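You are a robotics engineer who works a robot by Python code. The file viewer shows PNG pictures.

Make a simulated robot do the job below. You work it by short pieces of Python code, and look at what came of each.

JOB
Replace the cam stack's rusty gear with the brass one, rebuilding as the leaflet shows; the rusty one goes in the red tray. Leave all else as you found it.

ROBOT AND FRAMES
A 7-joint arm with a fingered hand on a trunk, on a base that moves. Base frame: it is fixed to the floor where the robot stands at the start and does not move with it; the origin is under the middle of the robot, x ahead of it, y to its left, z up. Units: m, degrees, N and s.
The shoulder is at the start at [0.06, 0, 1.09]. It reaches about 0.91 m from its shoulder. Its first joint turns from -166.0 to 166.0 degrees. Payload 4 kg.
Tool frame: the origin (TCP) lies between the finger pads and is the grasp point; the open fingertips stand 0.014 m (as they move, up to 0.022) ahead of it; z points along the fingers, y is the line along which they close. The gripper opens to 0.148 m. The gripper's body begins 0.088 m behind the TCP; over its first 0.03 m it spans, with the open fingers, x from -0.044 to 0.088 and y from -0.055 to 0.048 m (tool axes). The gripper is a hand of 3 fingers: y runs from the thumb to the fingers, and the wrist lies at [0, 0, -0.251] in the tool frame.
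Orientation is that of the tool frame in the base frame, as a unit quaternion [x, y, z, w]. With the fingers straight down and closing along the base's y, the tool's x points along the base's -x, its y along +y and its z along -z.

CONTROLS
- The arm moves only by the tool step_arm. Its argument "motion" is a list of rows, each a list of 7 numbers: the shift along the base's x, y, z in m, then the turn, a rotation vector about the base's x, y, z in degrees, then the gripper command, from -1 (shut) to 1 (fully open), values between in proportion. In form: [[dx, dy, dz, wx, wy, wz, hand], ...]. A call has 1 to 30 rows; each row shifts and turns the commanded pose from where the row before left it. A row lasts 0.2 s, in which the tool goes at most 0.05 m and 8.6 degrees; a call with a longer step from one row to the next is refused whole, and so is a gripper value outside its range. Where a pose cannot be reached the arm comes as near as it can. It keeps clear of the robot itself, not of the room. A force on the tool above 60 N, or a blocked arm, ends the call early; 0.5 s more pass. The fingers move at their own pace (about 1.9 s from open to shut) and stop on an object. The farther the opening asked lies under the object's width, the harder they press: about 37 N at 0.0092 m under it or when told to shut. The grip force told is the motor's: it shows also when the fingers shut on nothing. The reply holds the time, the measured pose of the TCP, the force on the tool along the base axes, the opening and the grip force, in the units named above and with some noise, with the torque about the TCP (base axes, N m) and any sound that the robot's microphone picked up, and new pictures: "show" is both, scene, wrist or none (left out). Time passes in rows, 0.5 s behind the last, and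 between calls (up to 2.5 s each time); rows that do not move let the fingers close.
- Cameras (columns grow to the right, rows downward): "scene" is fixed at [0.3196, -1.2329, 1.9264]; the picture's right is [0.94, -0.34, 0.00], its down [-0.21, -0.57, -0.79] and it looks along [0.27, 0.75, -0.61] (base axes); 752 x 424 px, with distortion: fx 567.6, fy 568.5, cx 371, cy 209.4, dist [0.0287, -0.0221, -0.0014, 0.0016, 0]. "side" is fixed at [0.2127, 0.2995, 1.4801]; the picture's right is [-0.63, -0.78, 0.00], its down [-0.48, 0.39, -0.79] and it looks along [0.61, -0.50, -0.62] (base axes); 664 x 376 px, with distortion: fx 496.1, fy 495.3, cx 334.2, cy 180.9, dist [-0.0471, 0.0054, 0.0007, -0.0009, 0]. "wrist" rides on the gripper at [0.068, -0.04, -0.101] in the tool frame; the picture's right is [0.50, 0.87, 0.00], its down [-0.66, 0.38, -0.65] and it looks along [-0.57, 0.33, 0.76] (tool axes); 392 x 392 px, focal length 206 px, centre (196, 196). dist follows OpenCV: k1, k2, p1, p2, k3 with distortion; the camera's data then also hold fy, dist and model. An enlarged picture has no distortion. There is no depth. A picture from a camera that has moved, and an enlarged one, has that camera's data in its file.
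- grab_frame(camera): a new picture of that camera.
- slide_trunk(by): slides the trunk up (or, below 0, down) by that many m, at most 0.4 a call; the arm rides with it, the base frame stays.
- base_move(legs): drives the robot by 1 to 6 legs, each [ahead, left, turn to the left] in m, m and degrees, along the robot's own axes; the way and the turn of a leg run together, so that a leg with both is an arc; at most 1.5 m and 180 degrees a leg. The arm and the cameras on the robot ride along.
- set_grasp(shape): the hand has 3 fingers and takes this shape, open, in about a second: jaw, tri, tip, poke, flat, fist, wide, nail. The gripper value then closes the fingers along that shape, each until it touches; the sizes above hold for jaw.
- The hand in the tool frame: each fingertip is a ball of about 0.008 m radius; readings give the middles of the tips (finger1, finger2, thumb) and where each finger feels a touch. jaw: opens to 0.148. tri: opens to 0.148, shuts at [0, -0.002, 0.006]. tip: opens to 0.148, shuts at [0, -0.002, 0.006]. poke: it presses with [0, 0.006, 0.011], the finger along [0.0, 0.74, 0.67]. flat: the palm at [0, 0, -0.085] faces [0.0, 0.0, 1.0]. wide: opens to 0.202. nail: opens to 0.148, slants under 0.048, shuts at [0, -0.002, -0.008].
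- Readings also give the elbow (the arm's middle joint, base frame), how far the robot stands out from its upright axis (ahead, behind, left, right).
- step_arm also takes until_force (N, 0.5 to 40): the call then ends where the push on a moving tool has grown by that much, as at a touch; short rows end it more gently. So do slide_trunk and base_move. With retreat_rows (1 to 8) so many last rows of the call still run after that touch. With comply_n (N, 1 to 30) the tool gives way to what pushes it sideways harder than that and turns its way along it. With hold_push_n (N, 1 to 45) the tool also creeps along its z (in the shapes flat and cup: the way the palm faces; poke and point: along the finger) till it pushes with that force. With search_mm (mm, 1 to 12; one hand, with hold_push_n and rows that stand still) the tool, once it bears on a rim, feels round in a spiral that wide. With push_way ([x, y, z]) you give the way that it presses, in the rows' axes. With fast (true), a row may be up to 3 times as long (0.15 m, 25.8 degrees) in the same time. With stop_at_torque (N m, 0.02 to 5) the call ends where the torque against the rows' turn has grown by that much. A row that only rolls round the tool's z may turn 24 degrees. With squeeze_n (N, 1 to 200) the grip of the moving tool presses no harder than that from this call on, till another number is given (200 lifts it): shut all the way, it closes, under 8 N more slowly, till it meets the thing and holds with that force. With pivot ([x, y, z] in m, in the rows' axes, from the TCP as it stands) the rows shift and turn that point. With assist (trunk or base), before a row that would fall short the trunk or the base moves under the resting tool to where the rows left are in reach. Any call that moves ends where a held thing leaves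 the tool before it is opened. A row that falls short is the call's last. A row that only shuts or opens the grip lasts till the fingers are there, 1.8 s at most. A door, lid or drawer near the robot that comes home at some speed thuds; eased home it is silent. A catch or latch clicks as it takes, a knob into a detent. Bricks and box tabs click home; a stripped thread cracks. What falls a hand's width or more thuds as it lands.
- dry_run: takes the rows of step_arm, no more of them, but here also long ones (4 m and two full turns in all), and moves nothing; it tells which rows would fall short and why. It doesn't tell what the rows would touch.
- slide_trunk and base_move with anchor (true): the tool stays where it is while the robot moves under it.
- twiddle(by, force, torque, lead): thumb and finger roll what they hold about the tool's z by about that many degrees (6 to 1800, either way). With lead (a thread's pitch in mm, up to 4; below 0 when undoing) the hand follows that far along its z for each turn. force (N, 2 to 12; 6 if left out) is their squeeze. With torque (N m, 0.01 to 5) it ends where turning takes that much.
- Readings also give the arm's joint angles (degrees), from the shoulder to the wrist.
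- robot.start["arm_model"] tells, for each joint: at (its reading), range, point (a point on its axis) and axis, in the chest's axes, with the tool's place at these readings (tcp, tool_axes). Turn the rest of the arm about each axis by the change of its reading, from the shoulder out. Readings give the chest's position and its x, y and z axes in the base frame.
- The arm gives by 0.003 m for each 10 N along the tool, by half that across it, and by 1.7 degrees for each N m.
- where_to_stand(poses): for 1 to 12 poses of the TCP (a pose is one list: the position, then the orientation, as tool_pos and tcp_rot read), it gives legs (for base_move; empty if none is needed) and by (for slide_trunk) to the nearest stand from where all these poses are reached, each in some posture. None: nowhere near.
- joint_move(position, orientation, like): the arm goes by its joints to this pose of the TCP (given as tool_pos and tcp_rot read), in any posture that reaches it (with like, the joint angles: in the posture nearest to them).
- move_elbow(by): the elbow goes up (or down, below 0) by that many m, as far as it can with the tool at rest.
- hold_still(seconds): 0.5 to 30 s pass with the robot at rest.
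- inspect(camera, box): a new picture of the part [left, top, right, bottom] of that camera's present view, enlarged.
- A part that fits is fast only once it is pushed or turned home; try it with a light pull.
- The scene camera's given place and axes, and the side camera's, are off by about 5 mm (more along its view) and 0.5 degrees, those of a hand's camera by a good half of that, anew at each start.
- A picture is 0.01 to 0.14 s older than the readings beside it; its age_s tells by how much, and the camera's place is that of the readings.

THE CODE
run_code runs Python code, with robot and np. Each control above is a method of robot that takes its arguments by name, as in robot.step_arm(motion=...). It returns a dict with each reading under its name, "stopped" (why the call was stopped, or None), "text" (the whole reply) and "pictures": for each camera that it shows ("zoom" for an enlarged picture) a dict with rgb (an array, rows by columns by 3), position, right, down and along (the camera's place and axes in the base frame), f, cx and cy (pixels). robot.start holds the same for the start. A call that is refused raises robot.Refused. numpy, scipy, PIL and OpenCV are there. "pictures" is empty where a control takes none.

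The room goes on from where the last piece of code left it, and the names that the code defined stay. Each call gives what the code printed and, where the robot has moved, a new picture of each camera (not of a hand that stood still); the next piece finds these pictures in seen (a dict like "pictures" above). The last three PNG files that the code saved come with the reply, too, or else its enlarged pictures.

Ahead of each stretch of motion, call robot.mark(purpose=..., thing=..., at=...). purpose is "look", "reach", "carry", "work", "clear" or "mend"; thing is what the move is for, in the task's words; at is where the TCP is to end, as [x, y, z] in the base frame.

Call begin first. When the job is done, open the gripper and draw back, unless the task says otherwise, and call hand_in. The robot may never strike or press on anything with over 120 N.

Request:
begin()

```text
The code runs in /workdir/runs/start0.
t: 0.0
tool_pos: [0.3997, -0.0979, 1.0242]
tcp_rot: [-0.001, 1.0, 0.0, 0.001]
wrist_force: [-0.2, -0.2, 1.1]
torque: [-0.01, -0.02, -0.02]
width: 0.1479
gripper_force: 0.1
shape: jaw
fingertips: [[0.0715, 0.0405, 0.0057], [-0.071, 0.0411, 0.0061], [0.0002, -0.0822, 0.0062]]
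joint angles: [-2.8, 5.0, -19.8, 118.7, 2.0, 56.6, -108.1]
elbow: [0.1241, -0.0116, 1.4239]
trunk travel left (down, up): [-0.525, 0.065]
robot x, y, heading: [0.0009, 0.0042, 0.1]
stands out: [0.483, 0.285, 0.328, 0.261]
chest position: [-0.0002, -0.0003, 1.0902]
chest axes: [[1.0, 0.0, 0.0], [0.0, 1.0, 0.0], [0.0, 0.0, 1.0]]
at 0 s; pictures: scene, wrist, side
```

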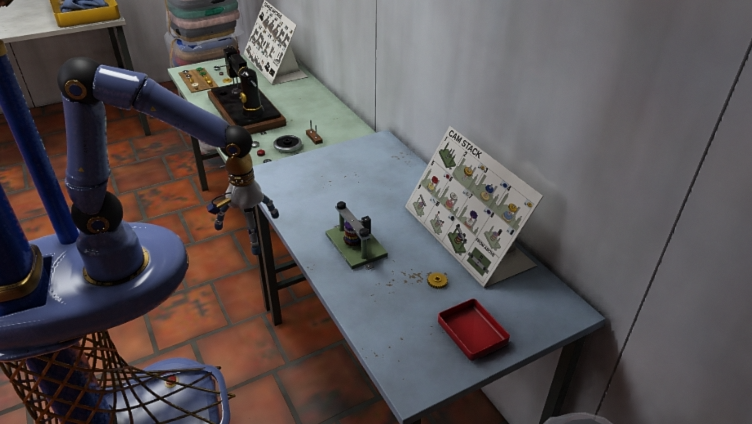

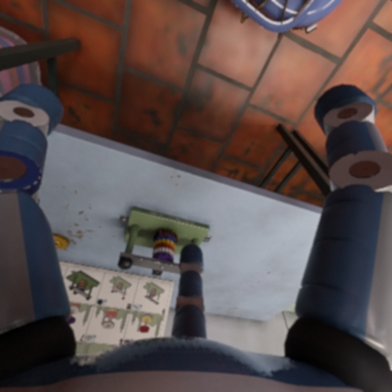

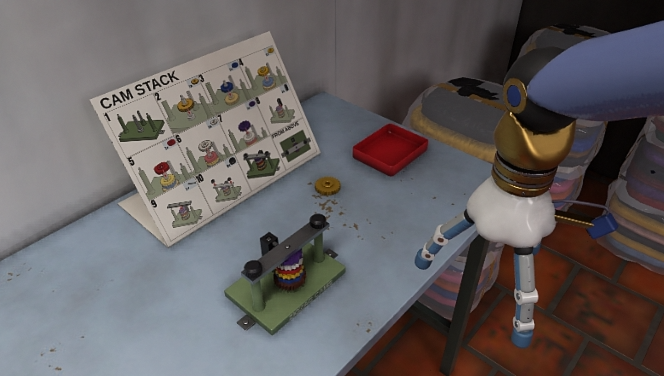

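```python
from PIL import Image
import cv2
print(robot.start.keys())
print(robot.start["arm_model"])
def save(p,name):
    Image.fromarray(np.asarray(p['rgb']).astype(np.uint8)).save(name)
def zoom(cam,box,name=None):
    r=robot.inspect(camera=cam,box=box)
    p=r['pictures']['zoom']
    if name: save(p,name)
    return p
p=zoom('side',[85,25,325,250],'a.png')
print({k:(v if k!='rgb' else v.shape) for k,v in p.items()})
p=zoom('side',[215,200,355,340],'b.png')
p=zoom('scene',[315,190,400,275],'c.png')
```

```text
dict_keys(['stopped', 'text', 't', 'tool_pos', 'tcp_rot', 'wrist_force', 'torque', 'width', 'gripper_force', 'shape', 'fingertips', 'joint angles', 'elbow', 'trunk travel left (down, up)', 'robot x, y, heading', 'stands out', 'chest position', 'chest axes', 'pictures', 'arm_model'])
{'at': [-2.8, 4.98, -19.81, 118.75, 2.02, 56.58, -108.06], 'range': [[-164.0, 164.0], [-84.0, 118.0], [-147.0, 147.0], [2.0, 147.0], [-164.0, 164.0], [-115.0, 115.0], [-172.0, 172.0]], 'point': [[0.06, 0.0, -0.1617], [0.06, -0.0001, 0.0002], [0.0687, 0.0004, 0.1008], [0.1239, -0.0093, 0.3325], [0.2256, -0.0411, 0.306], [0.4001, -0.098, 0.1849], [0.4001, -0.098, 0.1149]], 'axis': [[0.0, 0.0, -1.0], [-0.0488, 0.9988, 0.0], [0.0867, 0.0042, 0.9962], [0.2913, 0.9562, -0.0294], [0.7936, -0.2587, -0.5507], [0.31, 0.9507, 0.0], [0.0, 0.0, -1.0]], 'slides': [False, False, False, False, False, False, False], 'tcp': [0.4001, -0.098, -0.0658], 'tool_axes': [[-1.0, 0.0, 0.0], [0.0, 1.0, 0.0], [0.0, 0.0, -1.0]]}
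{'position': array([0.2127, 0.2995, 1.4801]), 'right': array([-0.6318, -0.7751,  0.    ]), 'down': array([-0.4786,  0.3901, -0.7866]), 'along': array([ 0.6098, -0.497 , -0.6174]), 'f': 817.1, 'cx': 547.9, 'cy': 261.4, 'age_s': 0.081, 'rgb': (377, 664, 3)}
at 0 s; pictures: a.png, b.png, c.png
```

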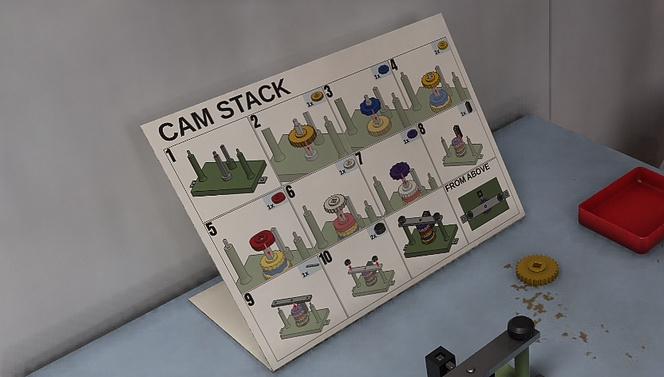

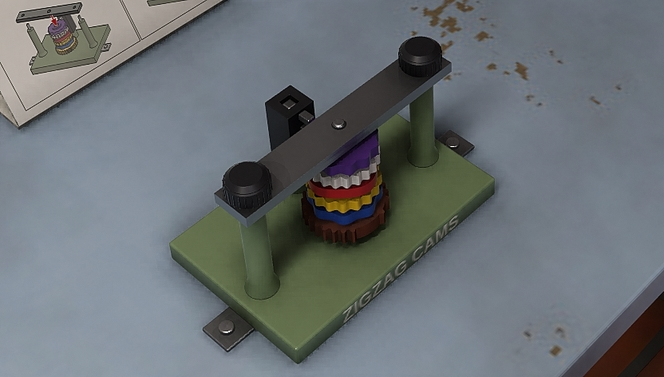

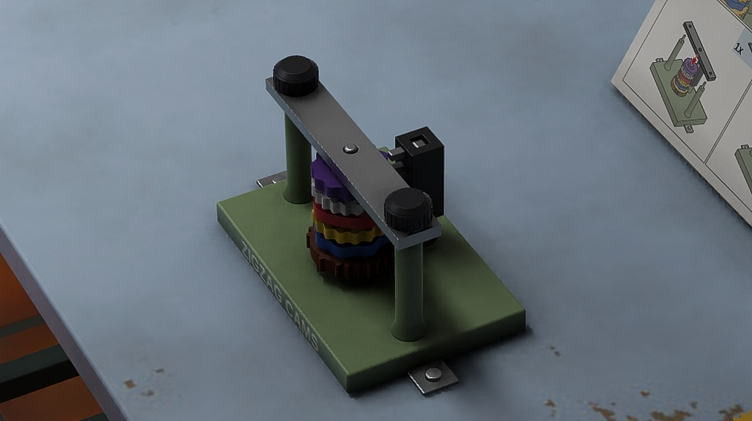

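```python
p=zoom('side',[95,70,205,150],'a.png')
p=zoom('side',[185,45,295,125],'b.png')
p=zoom('side',[120,130,230,210],'c.png')
```

```text
at 0 s; pictures: a.png, b.png, c.png
```

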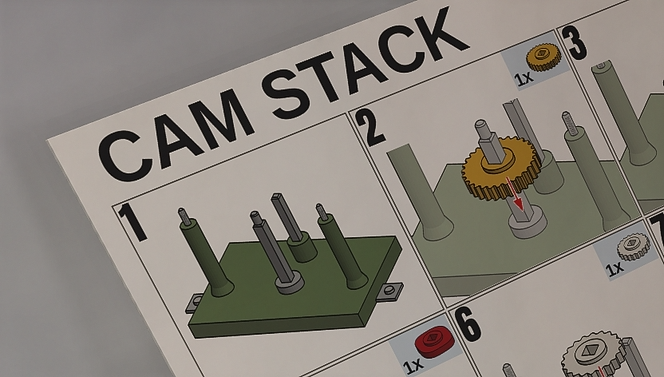

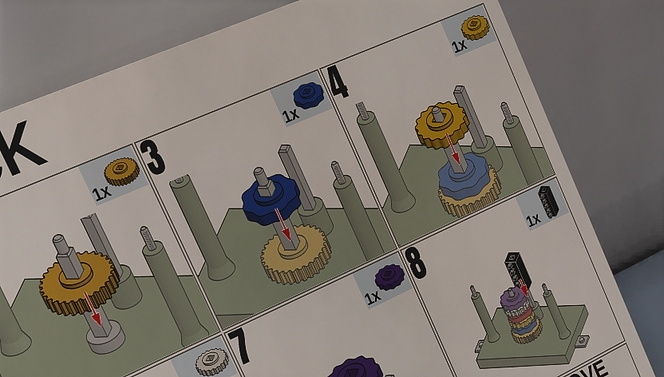

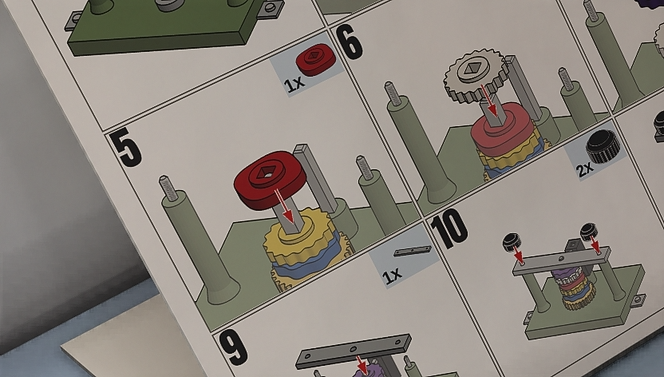

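```python
p=zoom('side',[205,90,315,165],'a.png')
p=zoom('side',[145,170,255,245],'b.png')
p=zoom('side',[225,125,325,195],'c.png')
```

```text
at 0 s; pictures: a.png, b.png, c.png
```

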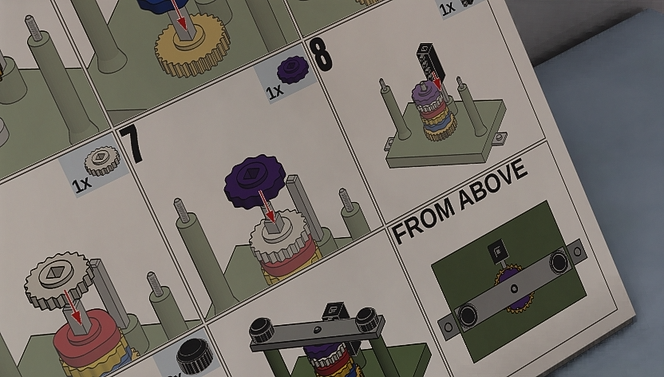

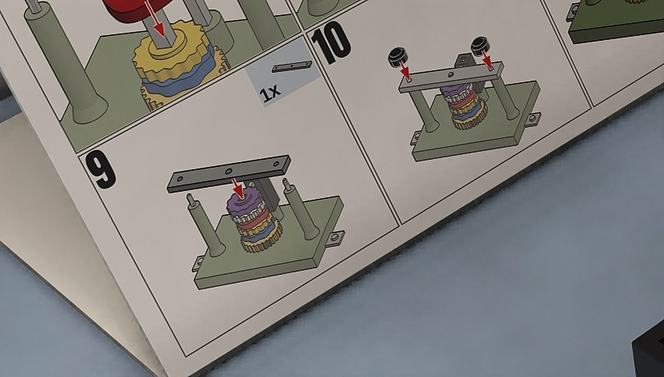

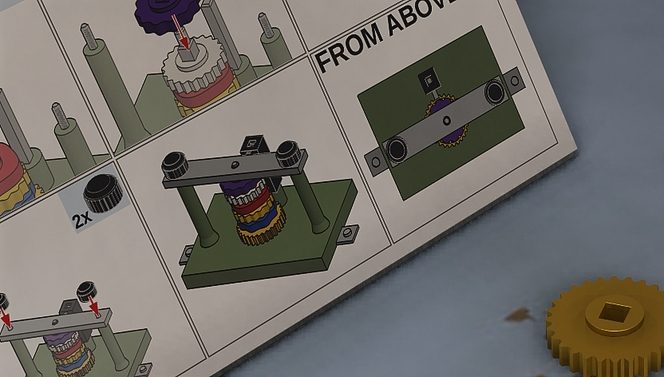

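```python
p=zoom('scene',[400,120,550,290],'a.png')
p=zoom('scene',[420,135,520,215],'b.png')
p=zoom('scene',[430,200,530,285],'c.png')
```

```text
at 0 s; pictures: a.png, b.png, c.png
```

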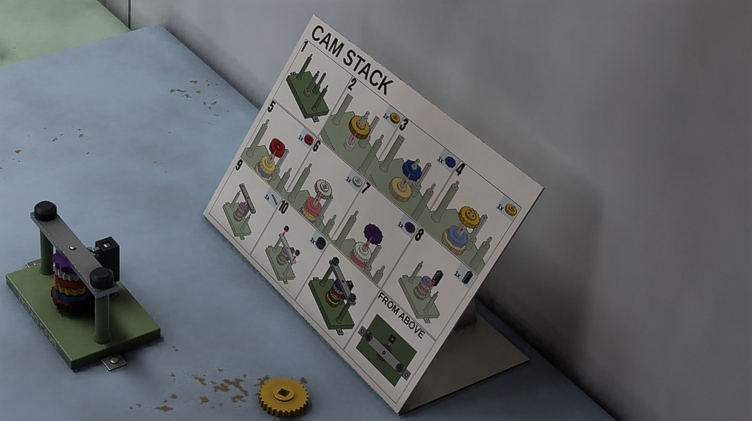

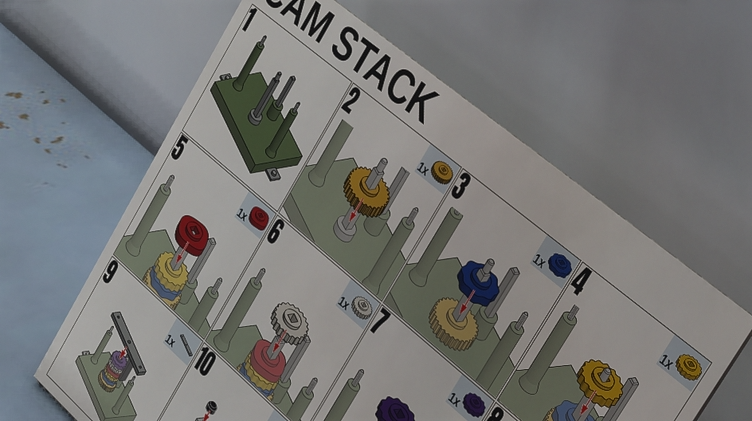

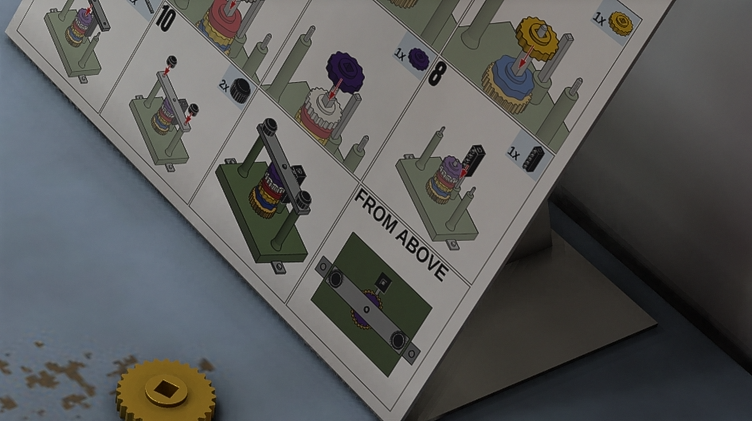

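```python
Z={}
Z['s1']=zoom('side',[233,207,343,269],'a.png')
Z['s2']=zoom('side',[233,245,343,307],'b.png')
Z['c1']=zoom('scene',[300,195,425,265],'c.png')
for k,p in Z.items(): print(k,{k:(v if k!='rgb' else v.shape) for k,v in p.items()})
```

```text
s1 {'position': array([0.2127, 0.2995, 1.4801]), 'right': array([-0.6318, -0.7751,  0.    ]), 'down': array([-0.4786,  0.3901, -0.7866]), 'along': array([ 0.6098, -0.497 , -0.6174]), 'f': 2986.9, 'cx': 610.7, 'cy': -156.7, 'age_s': 0.081, 'rgb': (377, 664, 3)}
s2 {'position': array([0.2127, 0.2995, 1.4801]), 'right': array([-0.6318, -0.7751,  0.    ]), 'down': array([-0.4786,  0.3901, -0.7866]), 'along': array([ 0.6098, -0.497 , -0.6174]), 'f': 2984.6, 'cx': 610.8, 'cy': -386.5, 'age_s': 0.081, 'rgb': (377, 664, 3)}
c1 {'position': array([ 0.3196, -1.2329,  1.9264]), 'right': array([ 0.9417, -0.3363,  0.    ]), 'down': array([-0.2052, -0.5747, -0.7922]), 'along': array([ 0.2665,  0.7461, -0.6102]), 'f': 3414.5, 'cx': 427.3, 'cy': 86.6, 'age_s': 0.051, 'rgb': (421, 752, 3)}
at 0 s; pictures: a.png, b.png, c.png
```

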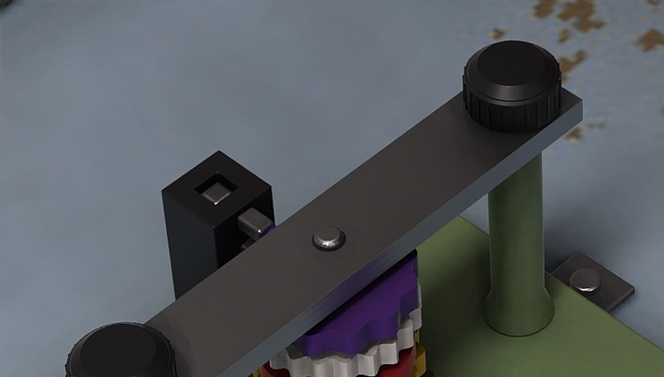

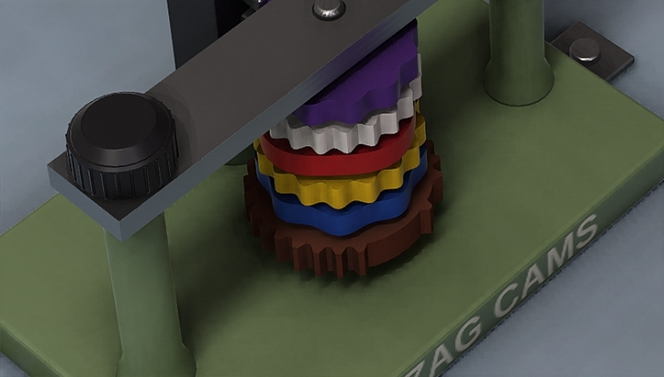

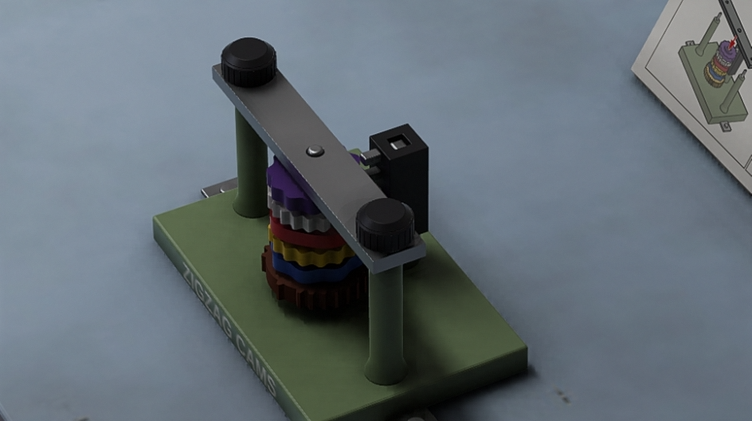

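```python
def ray(p,u,v):
    d=np.array(p['along'])+np.array(p['right'])*(u-p['cx'])/p['f']+np.array(p['down'])*(v-p['cy'])/p['f']
    return np.array(p['position'],float),d/np.linalg.norm(d)
def proj(p,X):
    X=np.atleast_2d(X)-np.array(p['position'])
    z=X@np.array(p['along'])
    return np.stack([p['cx']+p['f']*(X@np.array(p['right']))/z,p['cy']+p['f']*(X@np.array(p['down']))/z],-1).squeeze()
def tri(*obs):
    A=np.zeros((3,3));b=np.zeros(3);R=[]
    for p,u,v in obs:
        o,d=ray(p,u,v);M=np.eye(3)-np.outer(d,d);A+=M;b+=M@o;R.append((o,M))
    X=np.linalg.solve(A,b)
    return X,[round(float(np.linalg.norm(M@(X-o))),4) for o,M in R]
def onz(p,u,v,z):
    o,d=ray(p,u,v);return o+d*(z-o[2])/d[2]
np.set_printoptions(precision=4,suppress=True)
s1,s2,c1=Z['s1'],Z['s2'],Z['c1']
print('shaft tip',tri((s1,328,236),(c1,315,150)))
print('nut R(-y)',tri((s1,511,65),(c1,385,211)))
print('nut L(+y)',tri((s2,121,122),(c1,248,49)))
print('foll top',tri((s1,217,188),(c1,398,141)))
print('bridge corner',tri((s1,582,99),(c1,375,265)))
print('bridge corner',tri((s2,121,221),(c1,212,66)))
from PIL import ImageDraw
def crop(p,box,s,name,pts=None,step=None,gamma=1.0):
    a=np.asarray(p['rgb']).astype(np.float32)/255
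    a=(np.clip(a,0,1)**gamma*255).astype(np.uint8)
    im=Image.fromarray(a).crop(box).resize(((box[2]-box[0])*s,(box[3]-box[1])*s),Image.BICUBIC)
    d=ImageDraw.Draw(im)
    if step is None: step=10 if s>=4 else 20 if s>=2 else 50
    if step:
      for u in range((box[0]//step+1)*step,box[2],step):
        x=(u-box[0]+.5)*s; d.line([(x,0),(x,6)],fill=(0,255,255)); d.text((x-8,7),str(u),fill=(0,255,255))
      for v in range((box[1]//step+1)*step,box[3],step):
        y=(v-box[1]+.5)*s; d.line([(0,y),(6,y)],fill=(0,255,255)); d.text((8,y-5),str(v),fill=(0,255,255))
    if pts is not None:
        for u,v in np.atleast_2d(pts):
            x=(u-box[0]+.5)*s;y=(v-box[1]+.5)*s
            d.ellipse([x-1,y-1,x+1,y+1],fill=(0,255,0))
    im.save(name)
Z['s3']=zoom('side',[275,155,385,217],'a.png')
Z['c3']=zoom('scene',[375,245,500,315],'b.png')
Z['c2']=zoom('scene',[300,220,425,290],'c.png')
```

```text
shaft tip (array([ 0.7025, -0.0018,  0.8966]), [0.001, 0.001])
nut R(-y) (array([ 0.7135, -0.073 ,  0.9106]), [0.0007, 0.0007])
nut L(+y) (array([0.6911, 0.0693, 0.9099]), [0.0009, 0.0009])
foll top (array([0.7475, 0.0055, 0.8847]), [0.0011, 0.0011])
bridge corner (array([ 0.7028, -0.0902,  0.8948]), [0.001, 0.001])
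bridge corner (array([0.6754, 0.081 , 0.895 ]), [0.0008, 0.0008])
at 0 s; pictures: a.png, b.png, c.png
```

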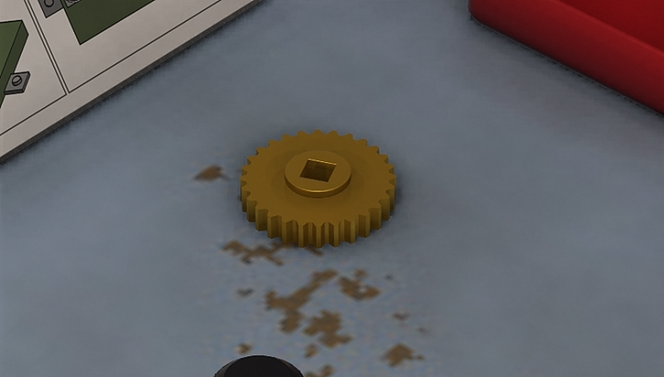

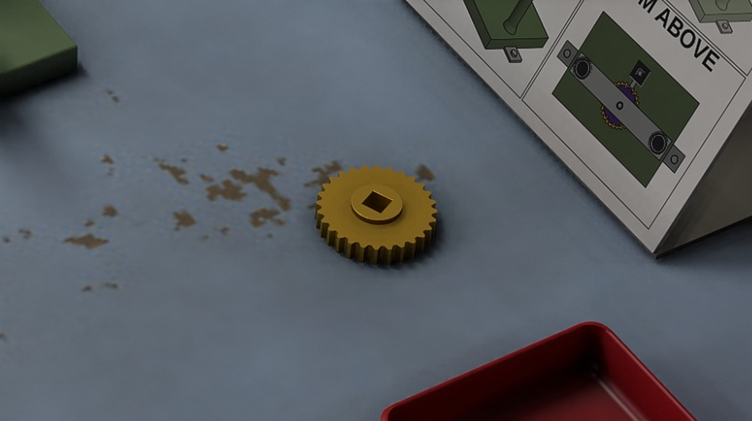

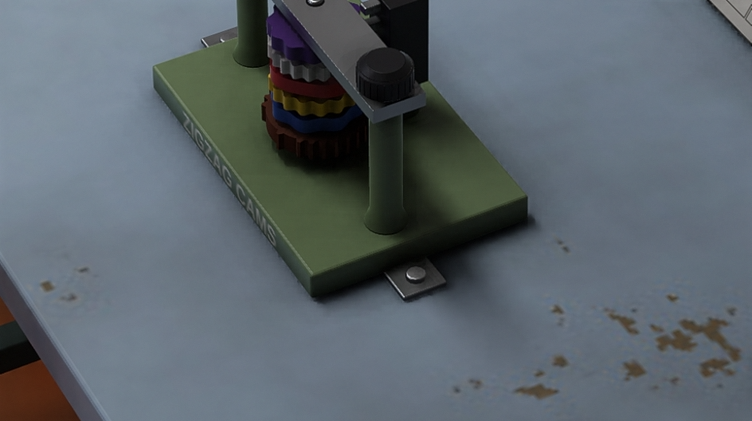

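```python
Z['s4']=zoom('side',[220,275,330,337],'a.png')
Z['s5']=zoom('side',[335,115,445,177],'b.png')
Z['c4']=zoom('scene',[410,293,535,363],'c.png')
Z['s6']=zoom('side',[260,240,370,302])
```

```text
at 0 s; pictures: a.png, b.png, c.png
```

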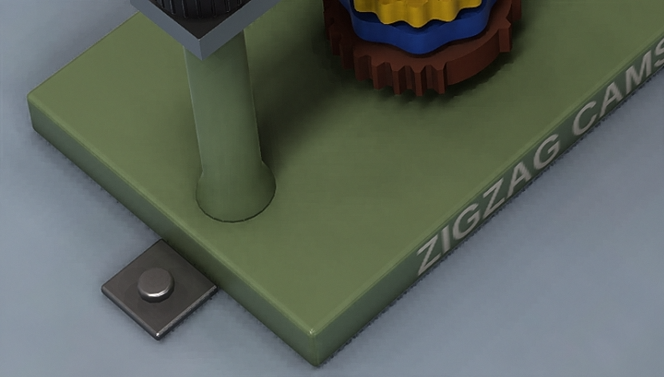

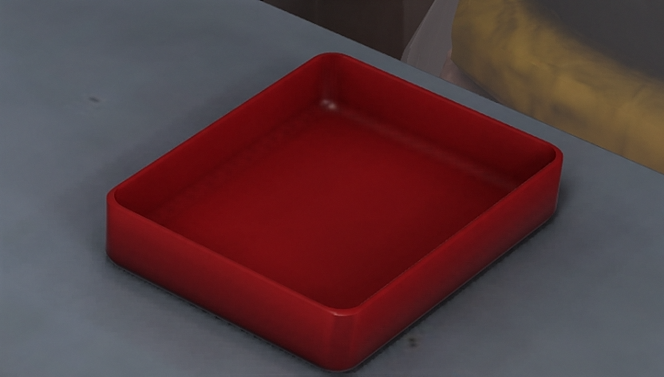

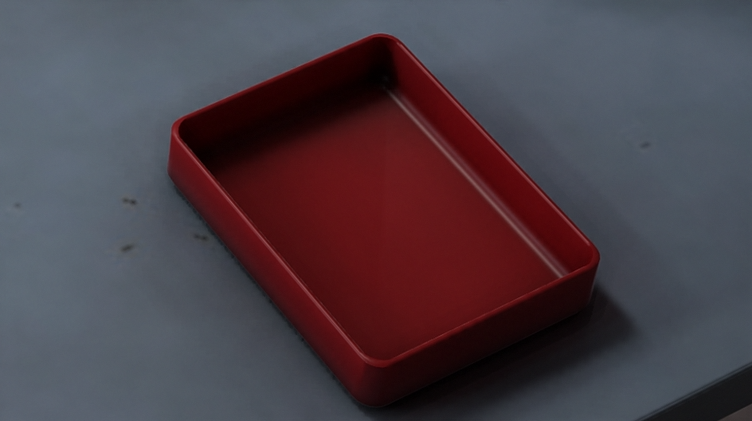

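```python
s3,s4,s5,s6,c2,c3,c4=[Z[k] for k in 's3 s4 s5 s6 c2 c3 c4'.split()]
print('brass hub top',tri((s3,318.5,171),(c3,377,202)))
print('spot',tri((s3,209,174),(c3,425,173)))
print('spot2',tri((s3,399,355),(c3,173,172)),tri((s3,399,355),(c3,184,218)))
print('spot tray',tri((s5,93,99),(c4,645,145)),tri((s5,413,342),(c4,129,201)))
print('plate corner +y -x top',tri((s4,314,333),(c2,153,66)))
print('tab screw -y',tri((s1,585,279),(c2,416,272)))
print('tray corners',tri((s5,109,196),(c4,385,36)),tri((s5,342,313),(c4,175,124)),tri((s5,560,153),(c4,376,364)),tri((s5,333,54),(c4,597,260)))
S=robot.start['pictures']
print(S.keys())
for k,p in S.items(): print(k,{k:(v if k!='rgb' else v.shape) for k,v in p.items()})
crop(s1,(140,120,400,300),4,'a.png',gamma=.6)
crop(s2,(220,60,480,300),4,'b.png',gamma=.6)
crop(c1,(230,100,460,330),4,'c.png',gamma=.6)
```

```text
brass hub top (array([ 0.8773, -0.2249,  0.8086]), [0.001, 0.001])
spot (array([ 0.9138, -0.2028,  0.7955]), [0.0013, 0.0013])
spot2 (array([ 0.7878, -0.1826,  0.8121]), [0.0053, 0.0053]) (array([ 0.794 , -0.1931,  0.7959]), [0.0006, 0.0006])
spot tray (array([ 1.0194, -0.4129,  0.7968]), [0.0016, 0.0016]) (array([ 0.792 , -0.3768,  0.8138]), [0.0058, 0.0058])
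plate corner +y -x top (array([0.6396, 0.0786, 0.8089]), [0.0005, 0.0005])
tab screw -y (array([ 0.7181, -0.1026,  0.8008]), [0.0006, 0.0006])
tray corners (array([ 0.927 , -0.3411,  0.8265]), [0.0017, 0.0017]) (array([ 0.8169, -0.3579,  0.8267]), [0.0003, 0.0003]) (array([ 0.8385, -0.4996,  0.8269]), [0.0004, 0.0004]) (array([ 0.9489, -0.4825,  0.8264]), [0.0007, 0.0007])
dict_keys(['scene', 'wrist', 'side'])
scene {'position': array([ 0.3196, -1.2329,  1.9264]), 'right': array([ 0.9417, -0.3363,  0.    ]), 'down': array([-0.2052, -0.5747, -0.7922]), 'along': array([ 0.2665,  0.7461, -0.6102]), 'f': 567.6, 'cx': 371.0, 'cy': 209.4, 'fy': 568.5, 'dist': array([ 0.0287, -0.0221, -0.0014,  0.0016,  0.    ]), 'model': 'radial', 'age_s': 0.051, 'rgb': (424, 752, 3)}
wrist {'position': array([ 0.3307, -0.1378,  1.1245]), 'right': array([-0.5014,  0.8652, -0.0017]), 'down': array([0.6547, 0.3808, 0.653 ]), 'along': array([ 0.5656,  0.3263, -0.7574]), 'f': 205.6, 'cx': 196.0, 'cy': 196.0, 'age_s': 0.028, 'rgb': (392, 392, 3)}
side {'position': array([0.2127, 0.2995, 1.4801]), 'right': array([-0.6318, -0.7751,  0.    ]), 'down': array([-0.4786,  0.3901, -0.7866]), 'along': array([ 0.6098, -0.497 , -0.6174]), 'f': 496.1, 'cx': 334.2, 'cy': 180.9, 'fy': 495.3, 'dist': array([-0.0471,  0.0054,  0.0007, -0.0009,  0.    ]), 'model': 'radial', 'age_s': 0.081, 'rgb': (376, 664, 3)}
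at 0 s; pictures: a.png, b.png, c.png
```

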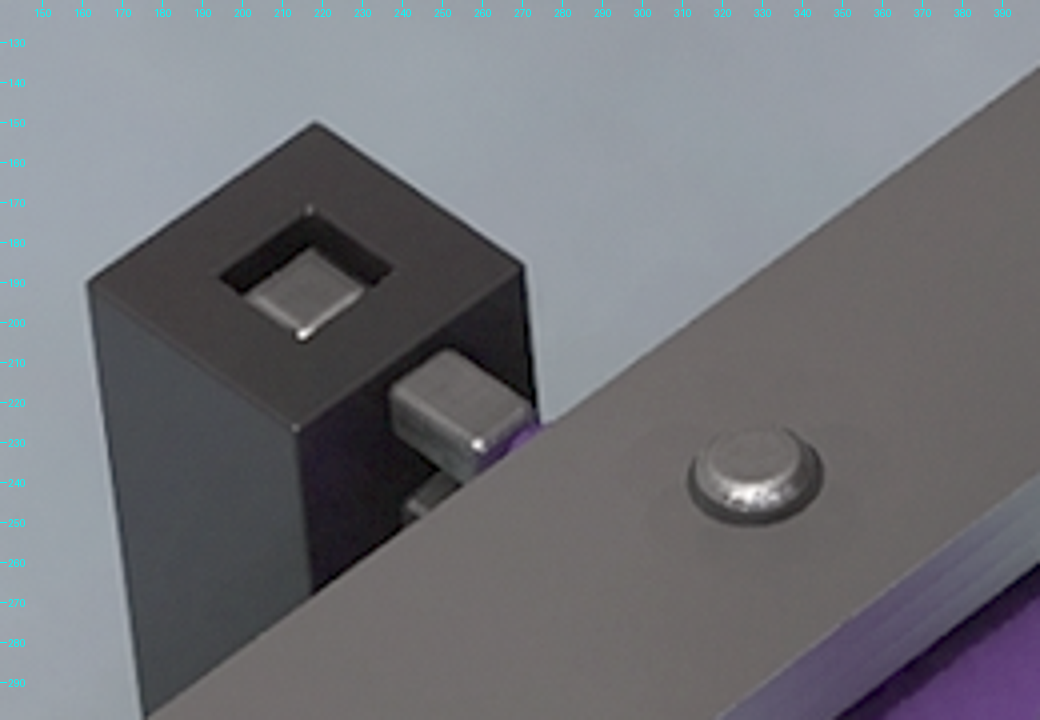

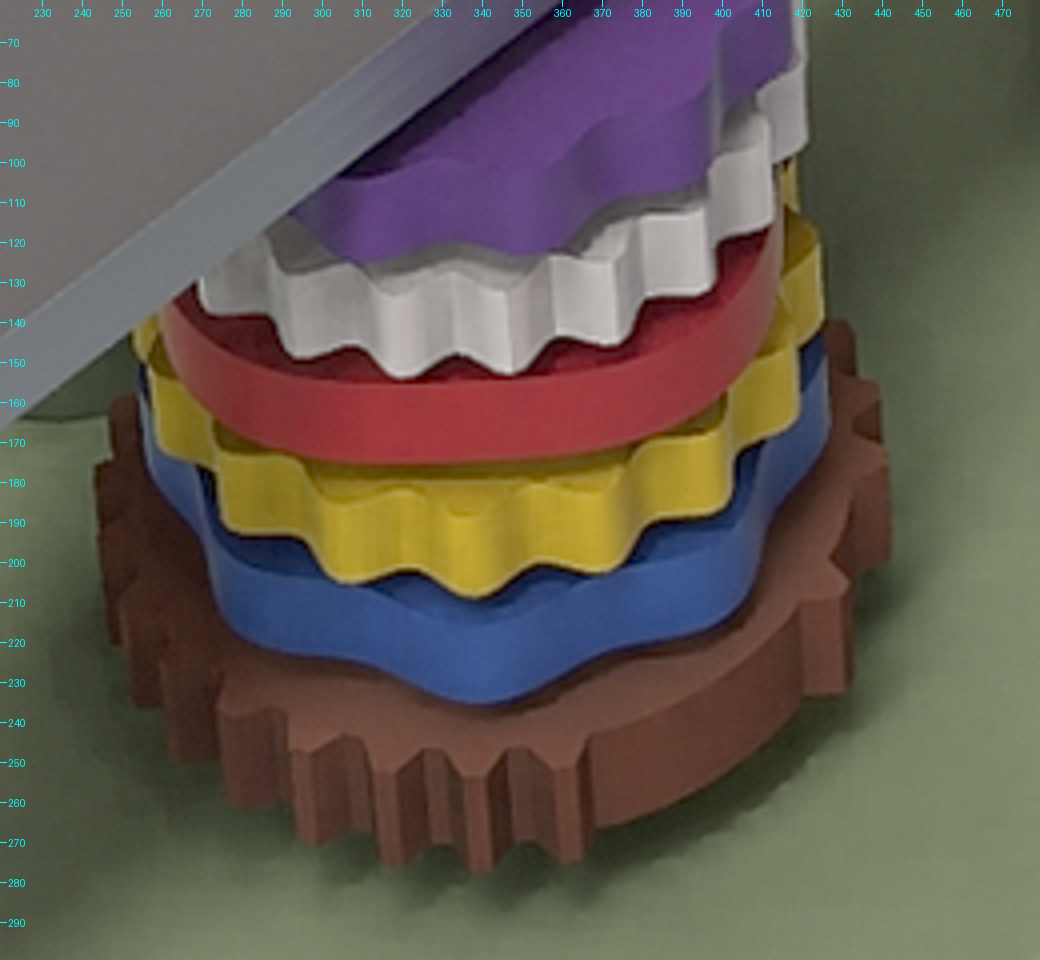

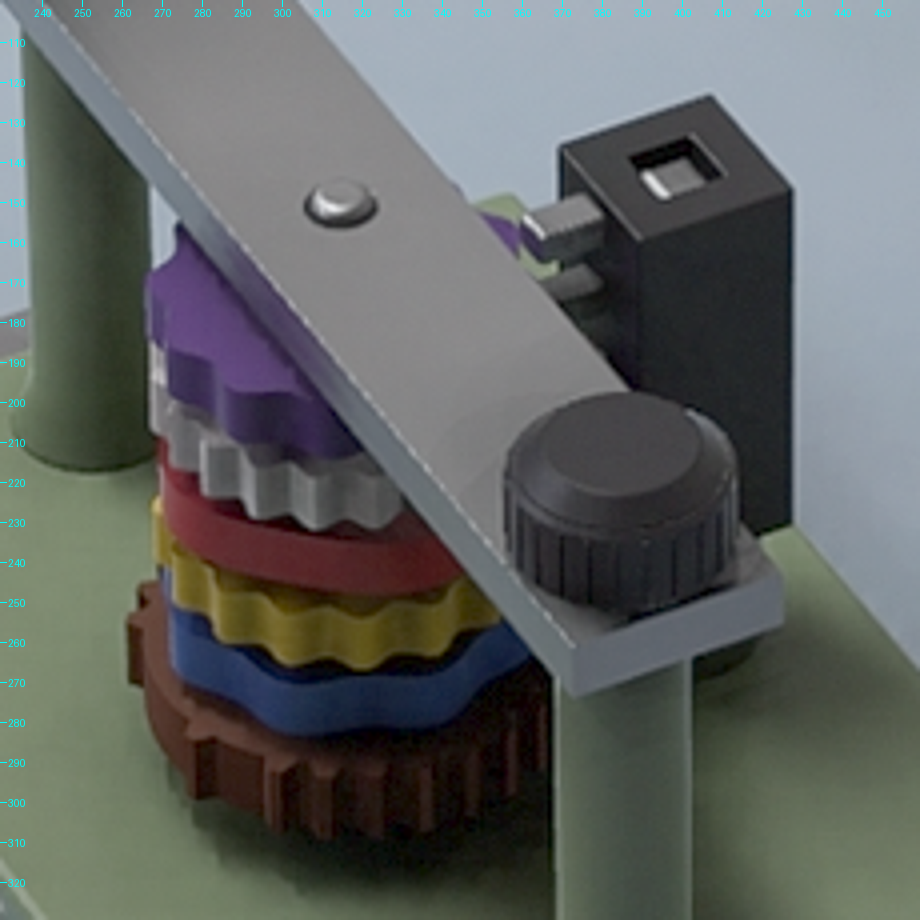

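```python
l1=zoom('side',[170,160,280,222])
l2=zoom('side',[100,90,210,152])
l3=zoom('side',[225,70,335,132])
crop(l1,(220,50,480,300),4,'a.png',gamma=.7,step=0)
crop(l2,(100,70,420,300),4,'b.png',gamma=.7,step=0)
crop(l3,(230,130,460,350),4,'c.png',gamma=.7,step=0)
```

```text
at 0 s; pictures: a.png, b.png, c.png
```

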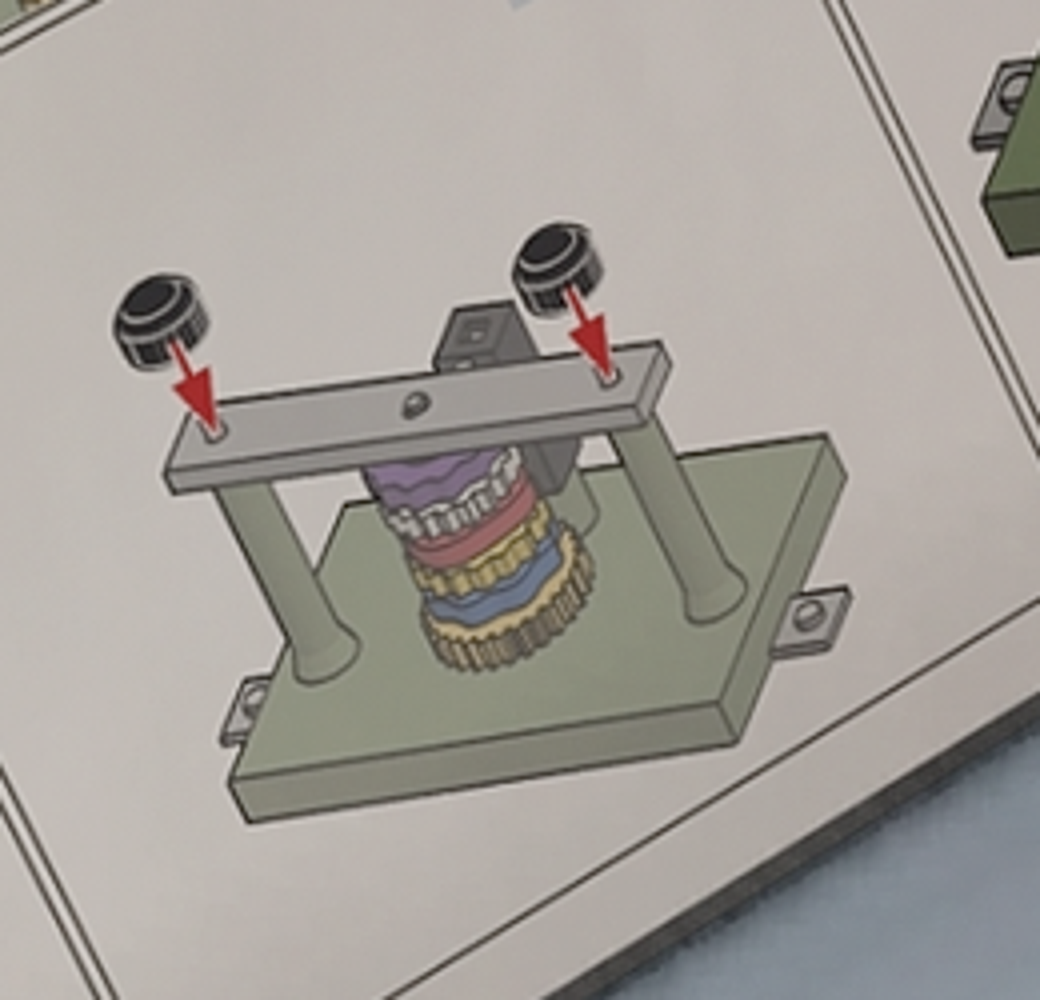

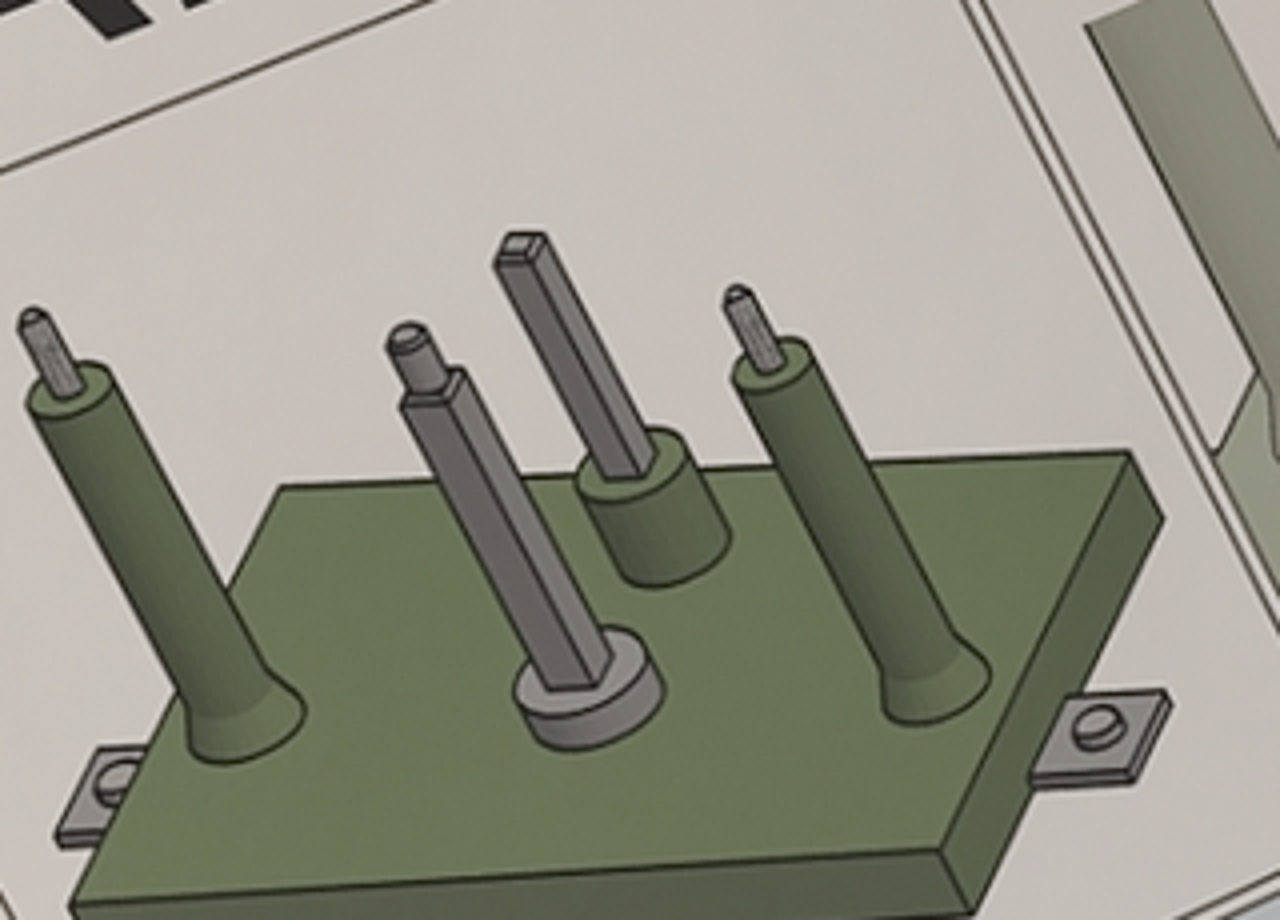

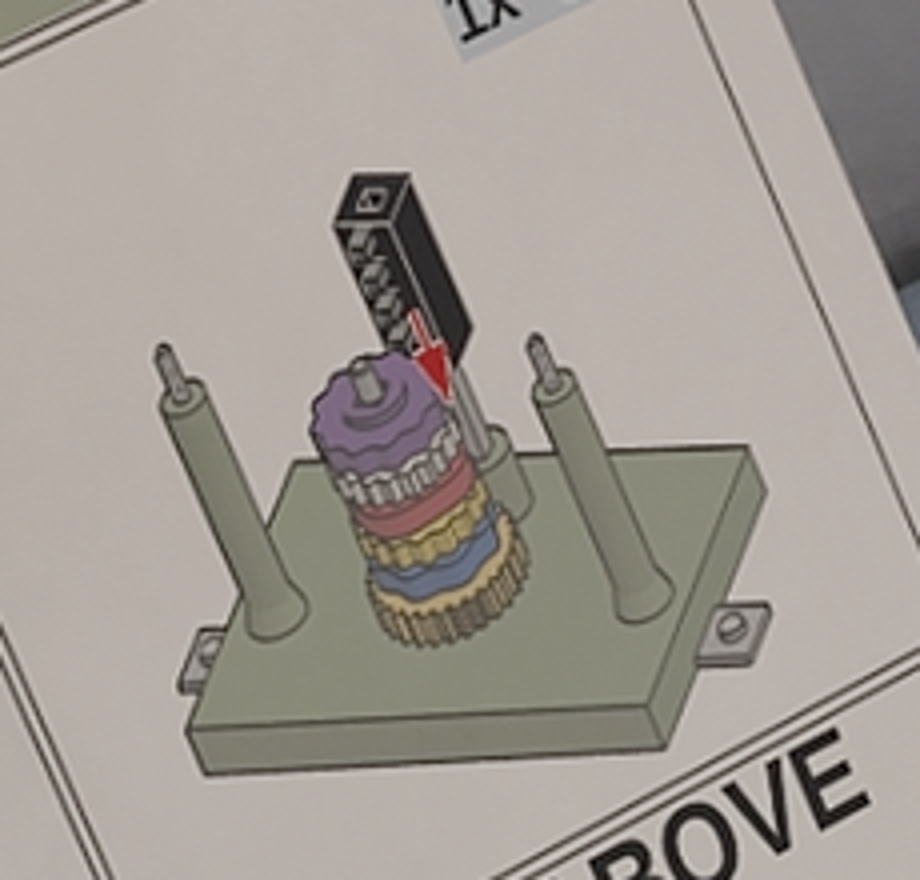

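```python
def undist(p,u,v):
    K=np.array([[p['f'],0,p['cx']],[0,p['fy'],p['cy']],[0,0,1]])
    x,y=cv2.undistortPoints(np.array([[[u,v]]],float),K,np.array(p['dist']))[0,0]
    return p['cx']+x*p['f'],p['cy']+y*p['f']
sc=S['scene'];sd=S['side']
for n,(u,v) in dict(fr=(402,420),br=(606,319),bl=(386,130),fl=(252,167),edge=(300,270),leafL=(405,206),leafR=(485,288),leafback=(536,265)).items():
    print(n,onz(sc,*undist(sc,u,v),0.795))
print('leaf top L',tri((sc,*undist(sc,450,125)),(sd,*undist(sd,90,99))))
print('leaf top R',tri((sc,*undist(sc,543,196)),(sd,*undist(sd,270,31))))
from scipy.spatial.transform import Rotation as Rot
def quat(yaw): return (Rot.from_euler('z',yaw,degrees=True)*Rot.from_quat([0,1,0,0])).as_quat()
for yaw in (9,-81,99):
    q=list(quat(yaw))
    poses=[[0.70,0,0.82]+q,[0.69,0.07,0.95]+q,[0.877,-0.225,0.805]+q,[0.86,-0.40,0.82]+q,[0.86,-0.40,0.90]+q,[0.75,0,0.97]+q,[0.66,-0.25,0.805]+q]
    r=robot.where_to_stand(poses=poses);print(yaw,r['text'])
p=zoom('scene',[0,200,340,424],'a.png')
p=zoom('scene',[180,130,305,270],'b.png')
p=zoom('side',[400,160,640,360],'c.png')
```

```text
fr [ 0.6225 -0.5871  0.795 ]
br [ 1.2316 -0.4946  0.795 ]
bl [1.044  0.6178 0.795 ]
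fl [0.4929 0.5309 0.795 ]
edge [ 0.5261 -0.049   0.795 ]
leafL [0.9252 0.1301 0.795 ]
leafR [ 0.9907 -0.2905  0.795 ]
leafback [ 1.174  -0.2577  0.795 ]
leaf top L (array([1.0728, 0.1476, 1.0617]), [0.0025, 0.0025])
leaf top R (array([ 1.1344, -0.2686,  1.0617]), [0.0023, 0.0023])
9 legs: [[0.3, -0.225, 0.0]]
by: 0.0
-81 legs: [[0.3, -0.225, 0.0]]
by: 0.0
99 legs: [[0.3, -0.225, 0.0]]
by: 0.0
at 0 s; pictures: scene, wrist, side, a.png, b.png, c.png
```

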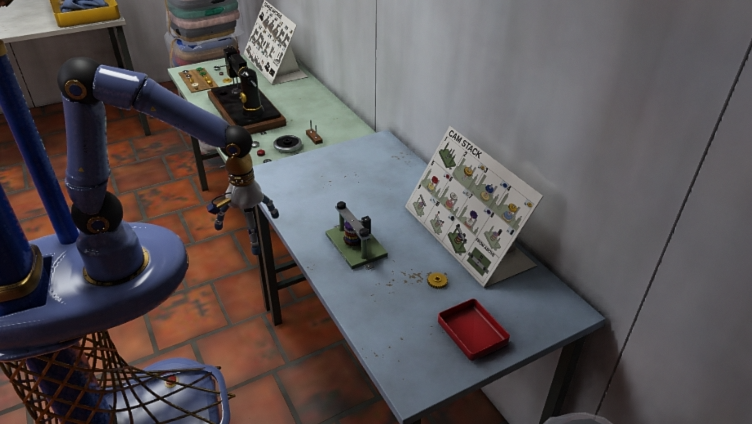

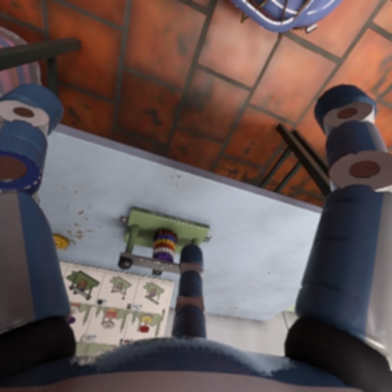

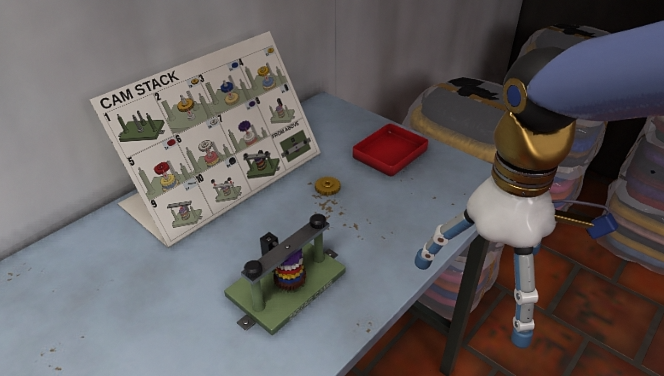

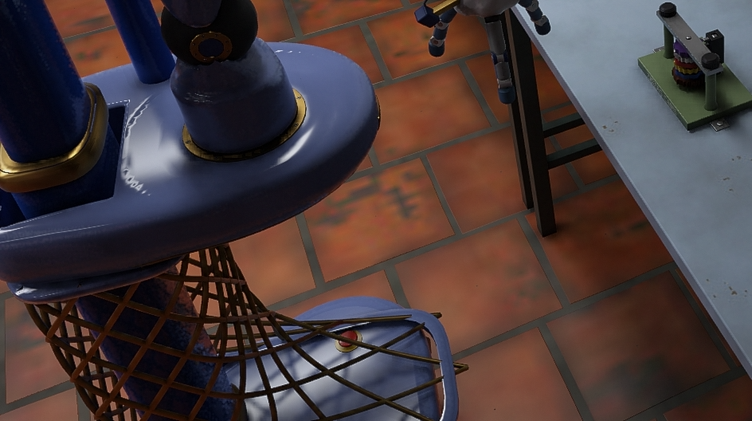

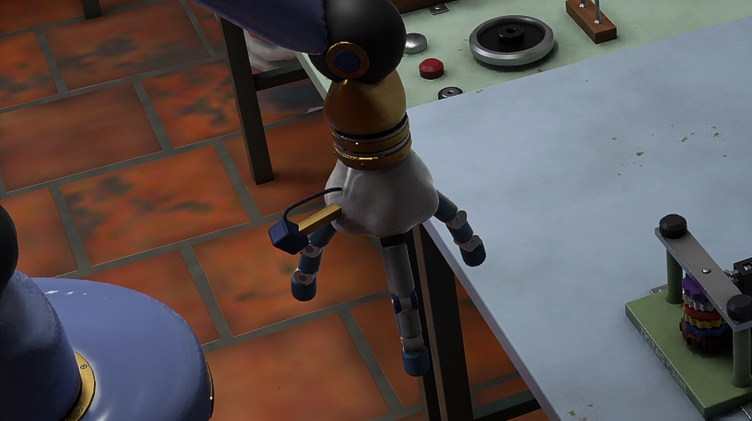

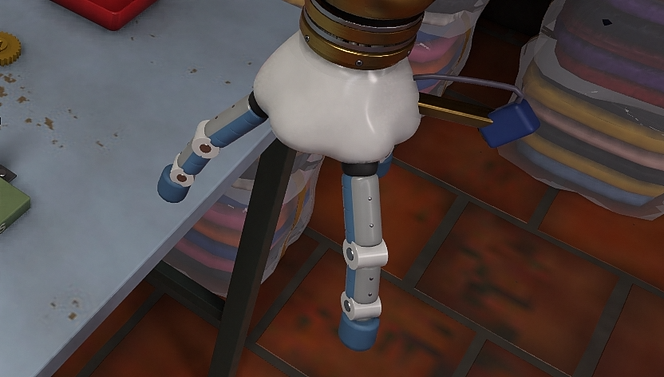

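```python
def ony(p,u,v,y):
    o,d=ray(p,u,v);return o+d*(y-o[1])/d[1]
print('platform front',ony(sc,*undist(sc,187,262),0.0))
print('base front',ony(sc,*undist(sc,230,396),0.0),onz(sc,*undist(sc,230,396),0.3))
print('leg',onz(sc,*undist(sc,277,324),0.0))
def toolR(r): return Rot.from_quat(r['tcp_rot']).as_matrix()
def tips(r): return np.array(r['tool_pos'])+np.array(r['fingertips'])@toolR(r).T
T=tips(robot.start);print(T)
h1=zoom('side',[395,230,505,292]);h2=zoom('side',[470,300,580,362]);h3=zoom('scene',[185,195,310,265])
crop(h1,(60,60,320,300),3,'a.png',pts=proj(h1,T),gamma=.7)
crop(h2,(200,100,460,340),3,'b.png',pts=proj(h2,T),gamma=.7)
crop(h3,(150,40,600,400),2,'c.png',pts=proj(h3,T),gamma=.7)
```

```text
platform front [0.2313 0.     0.8754]
base front [0.2536 0.     0.2541] [ 0.2554 -0.0339  0.3   ]
leg [0.4928 0.4836 0.    ]
[[ 0.3281 -0.0575  1.0184]
 [ 0.4706 -0.0567  1.0182]
 [ 0.3997 -0.1801  1.018 ]]
at 0 s; pictures: a.png, b.png, c.png
```

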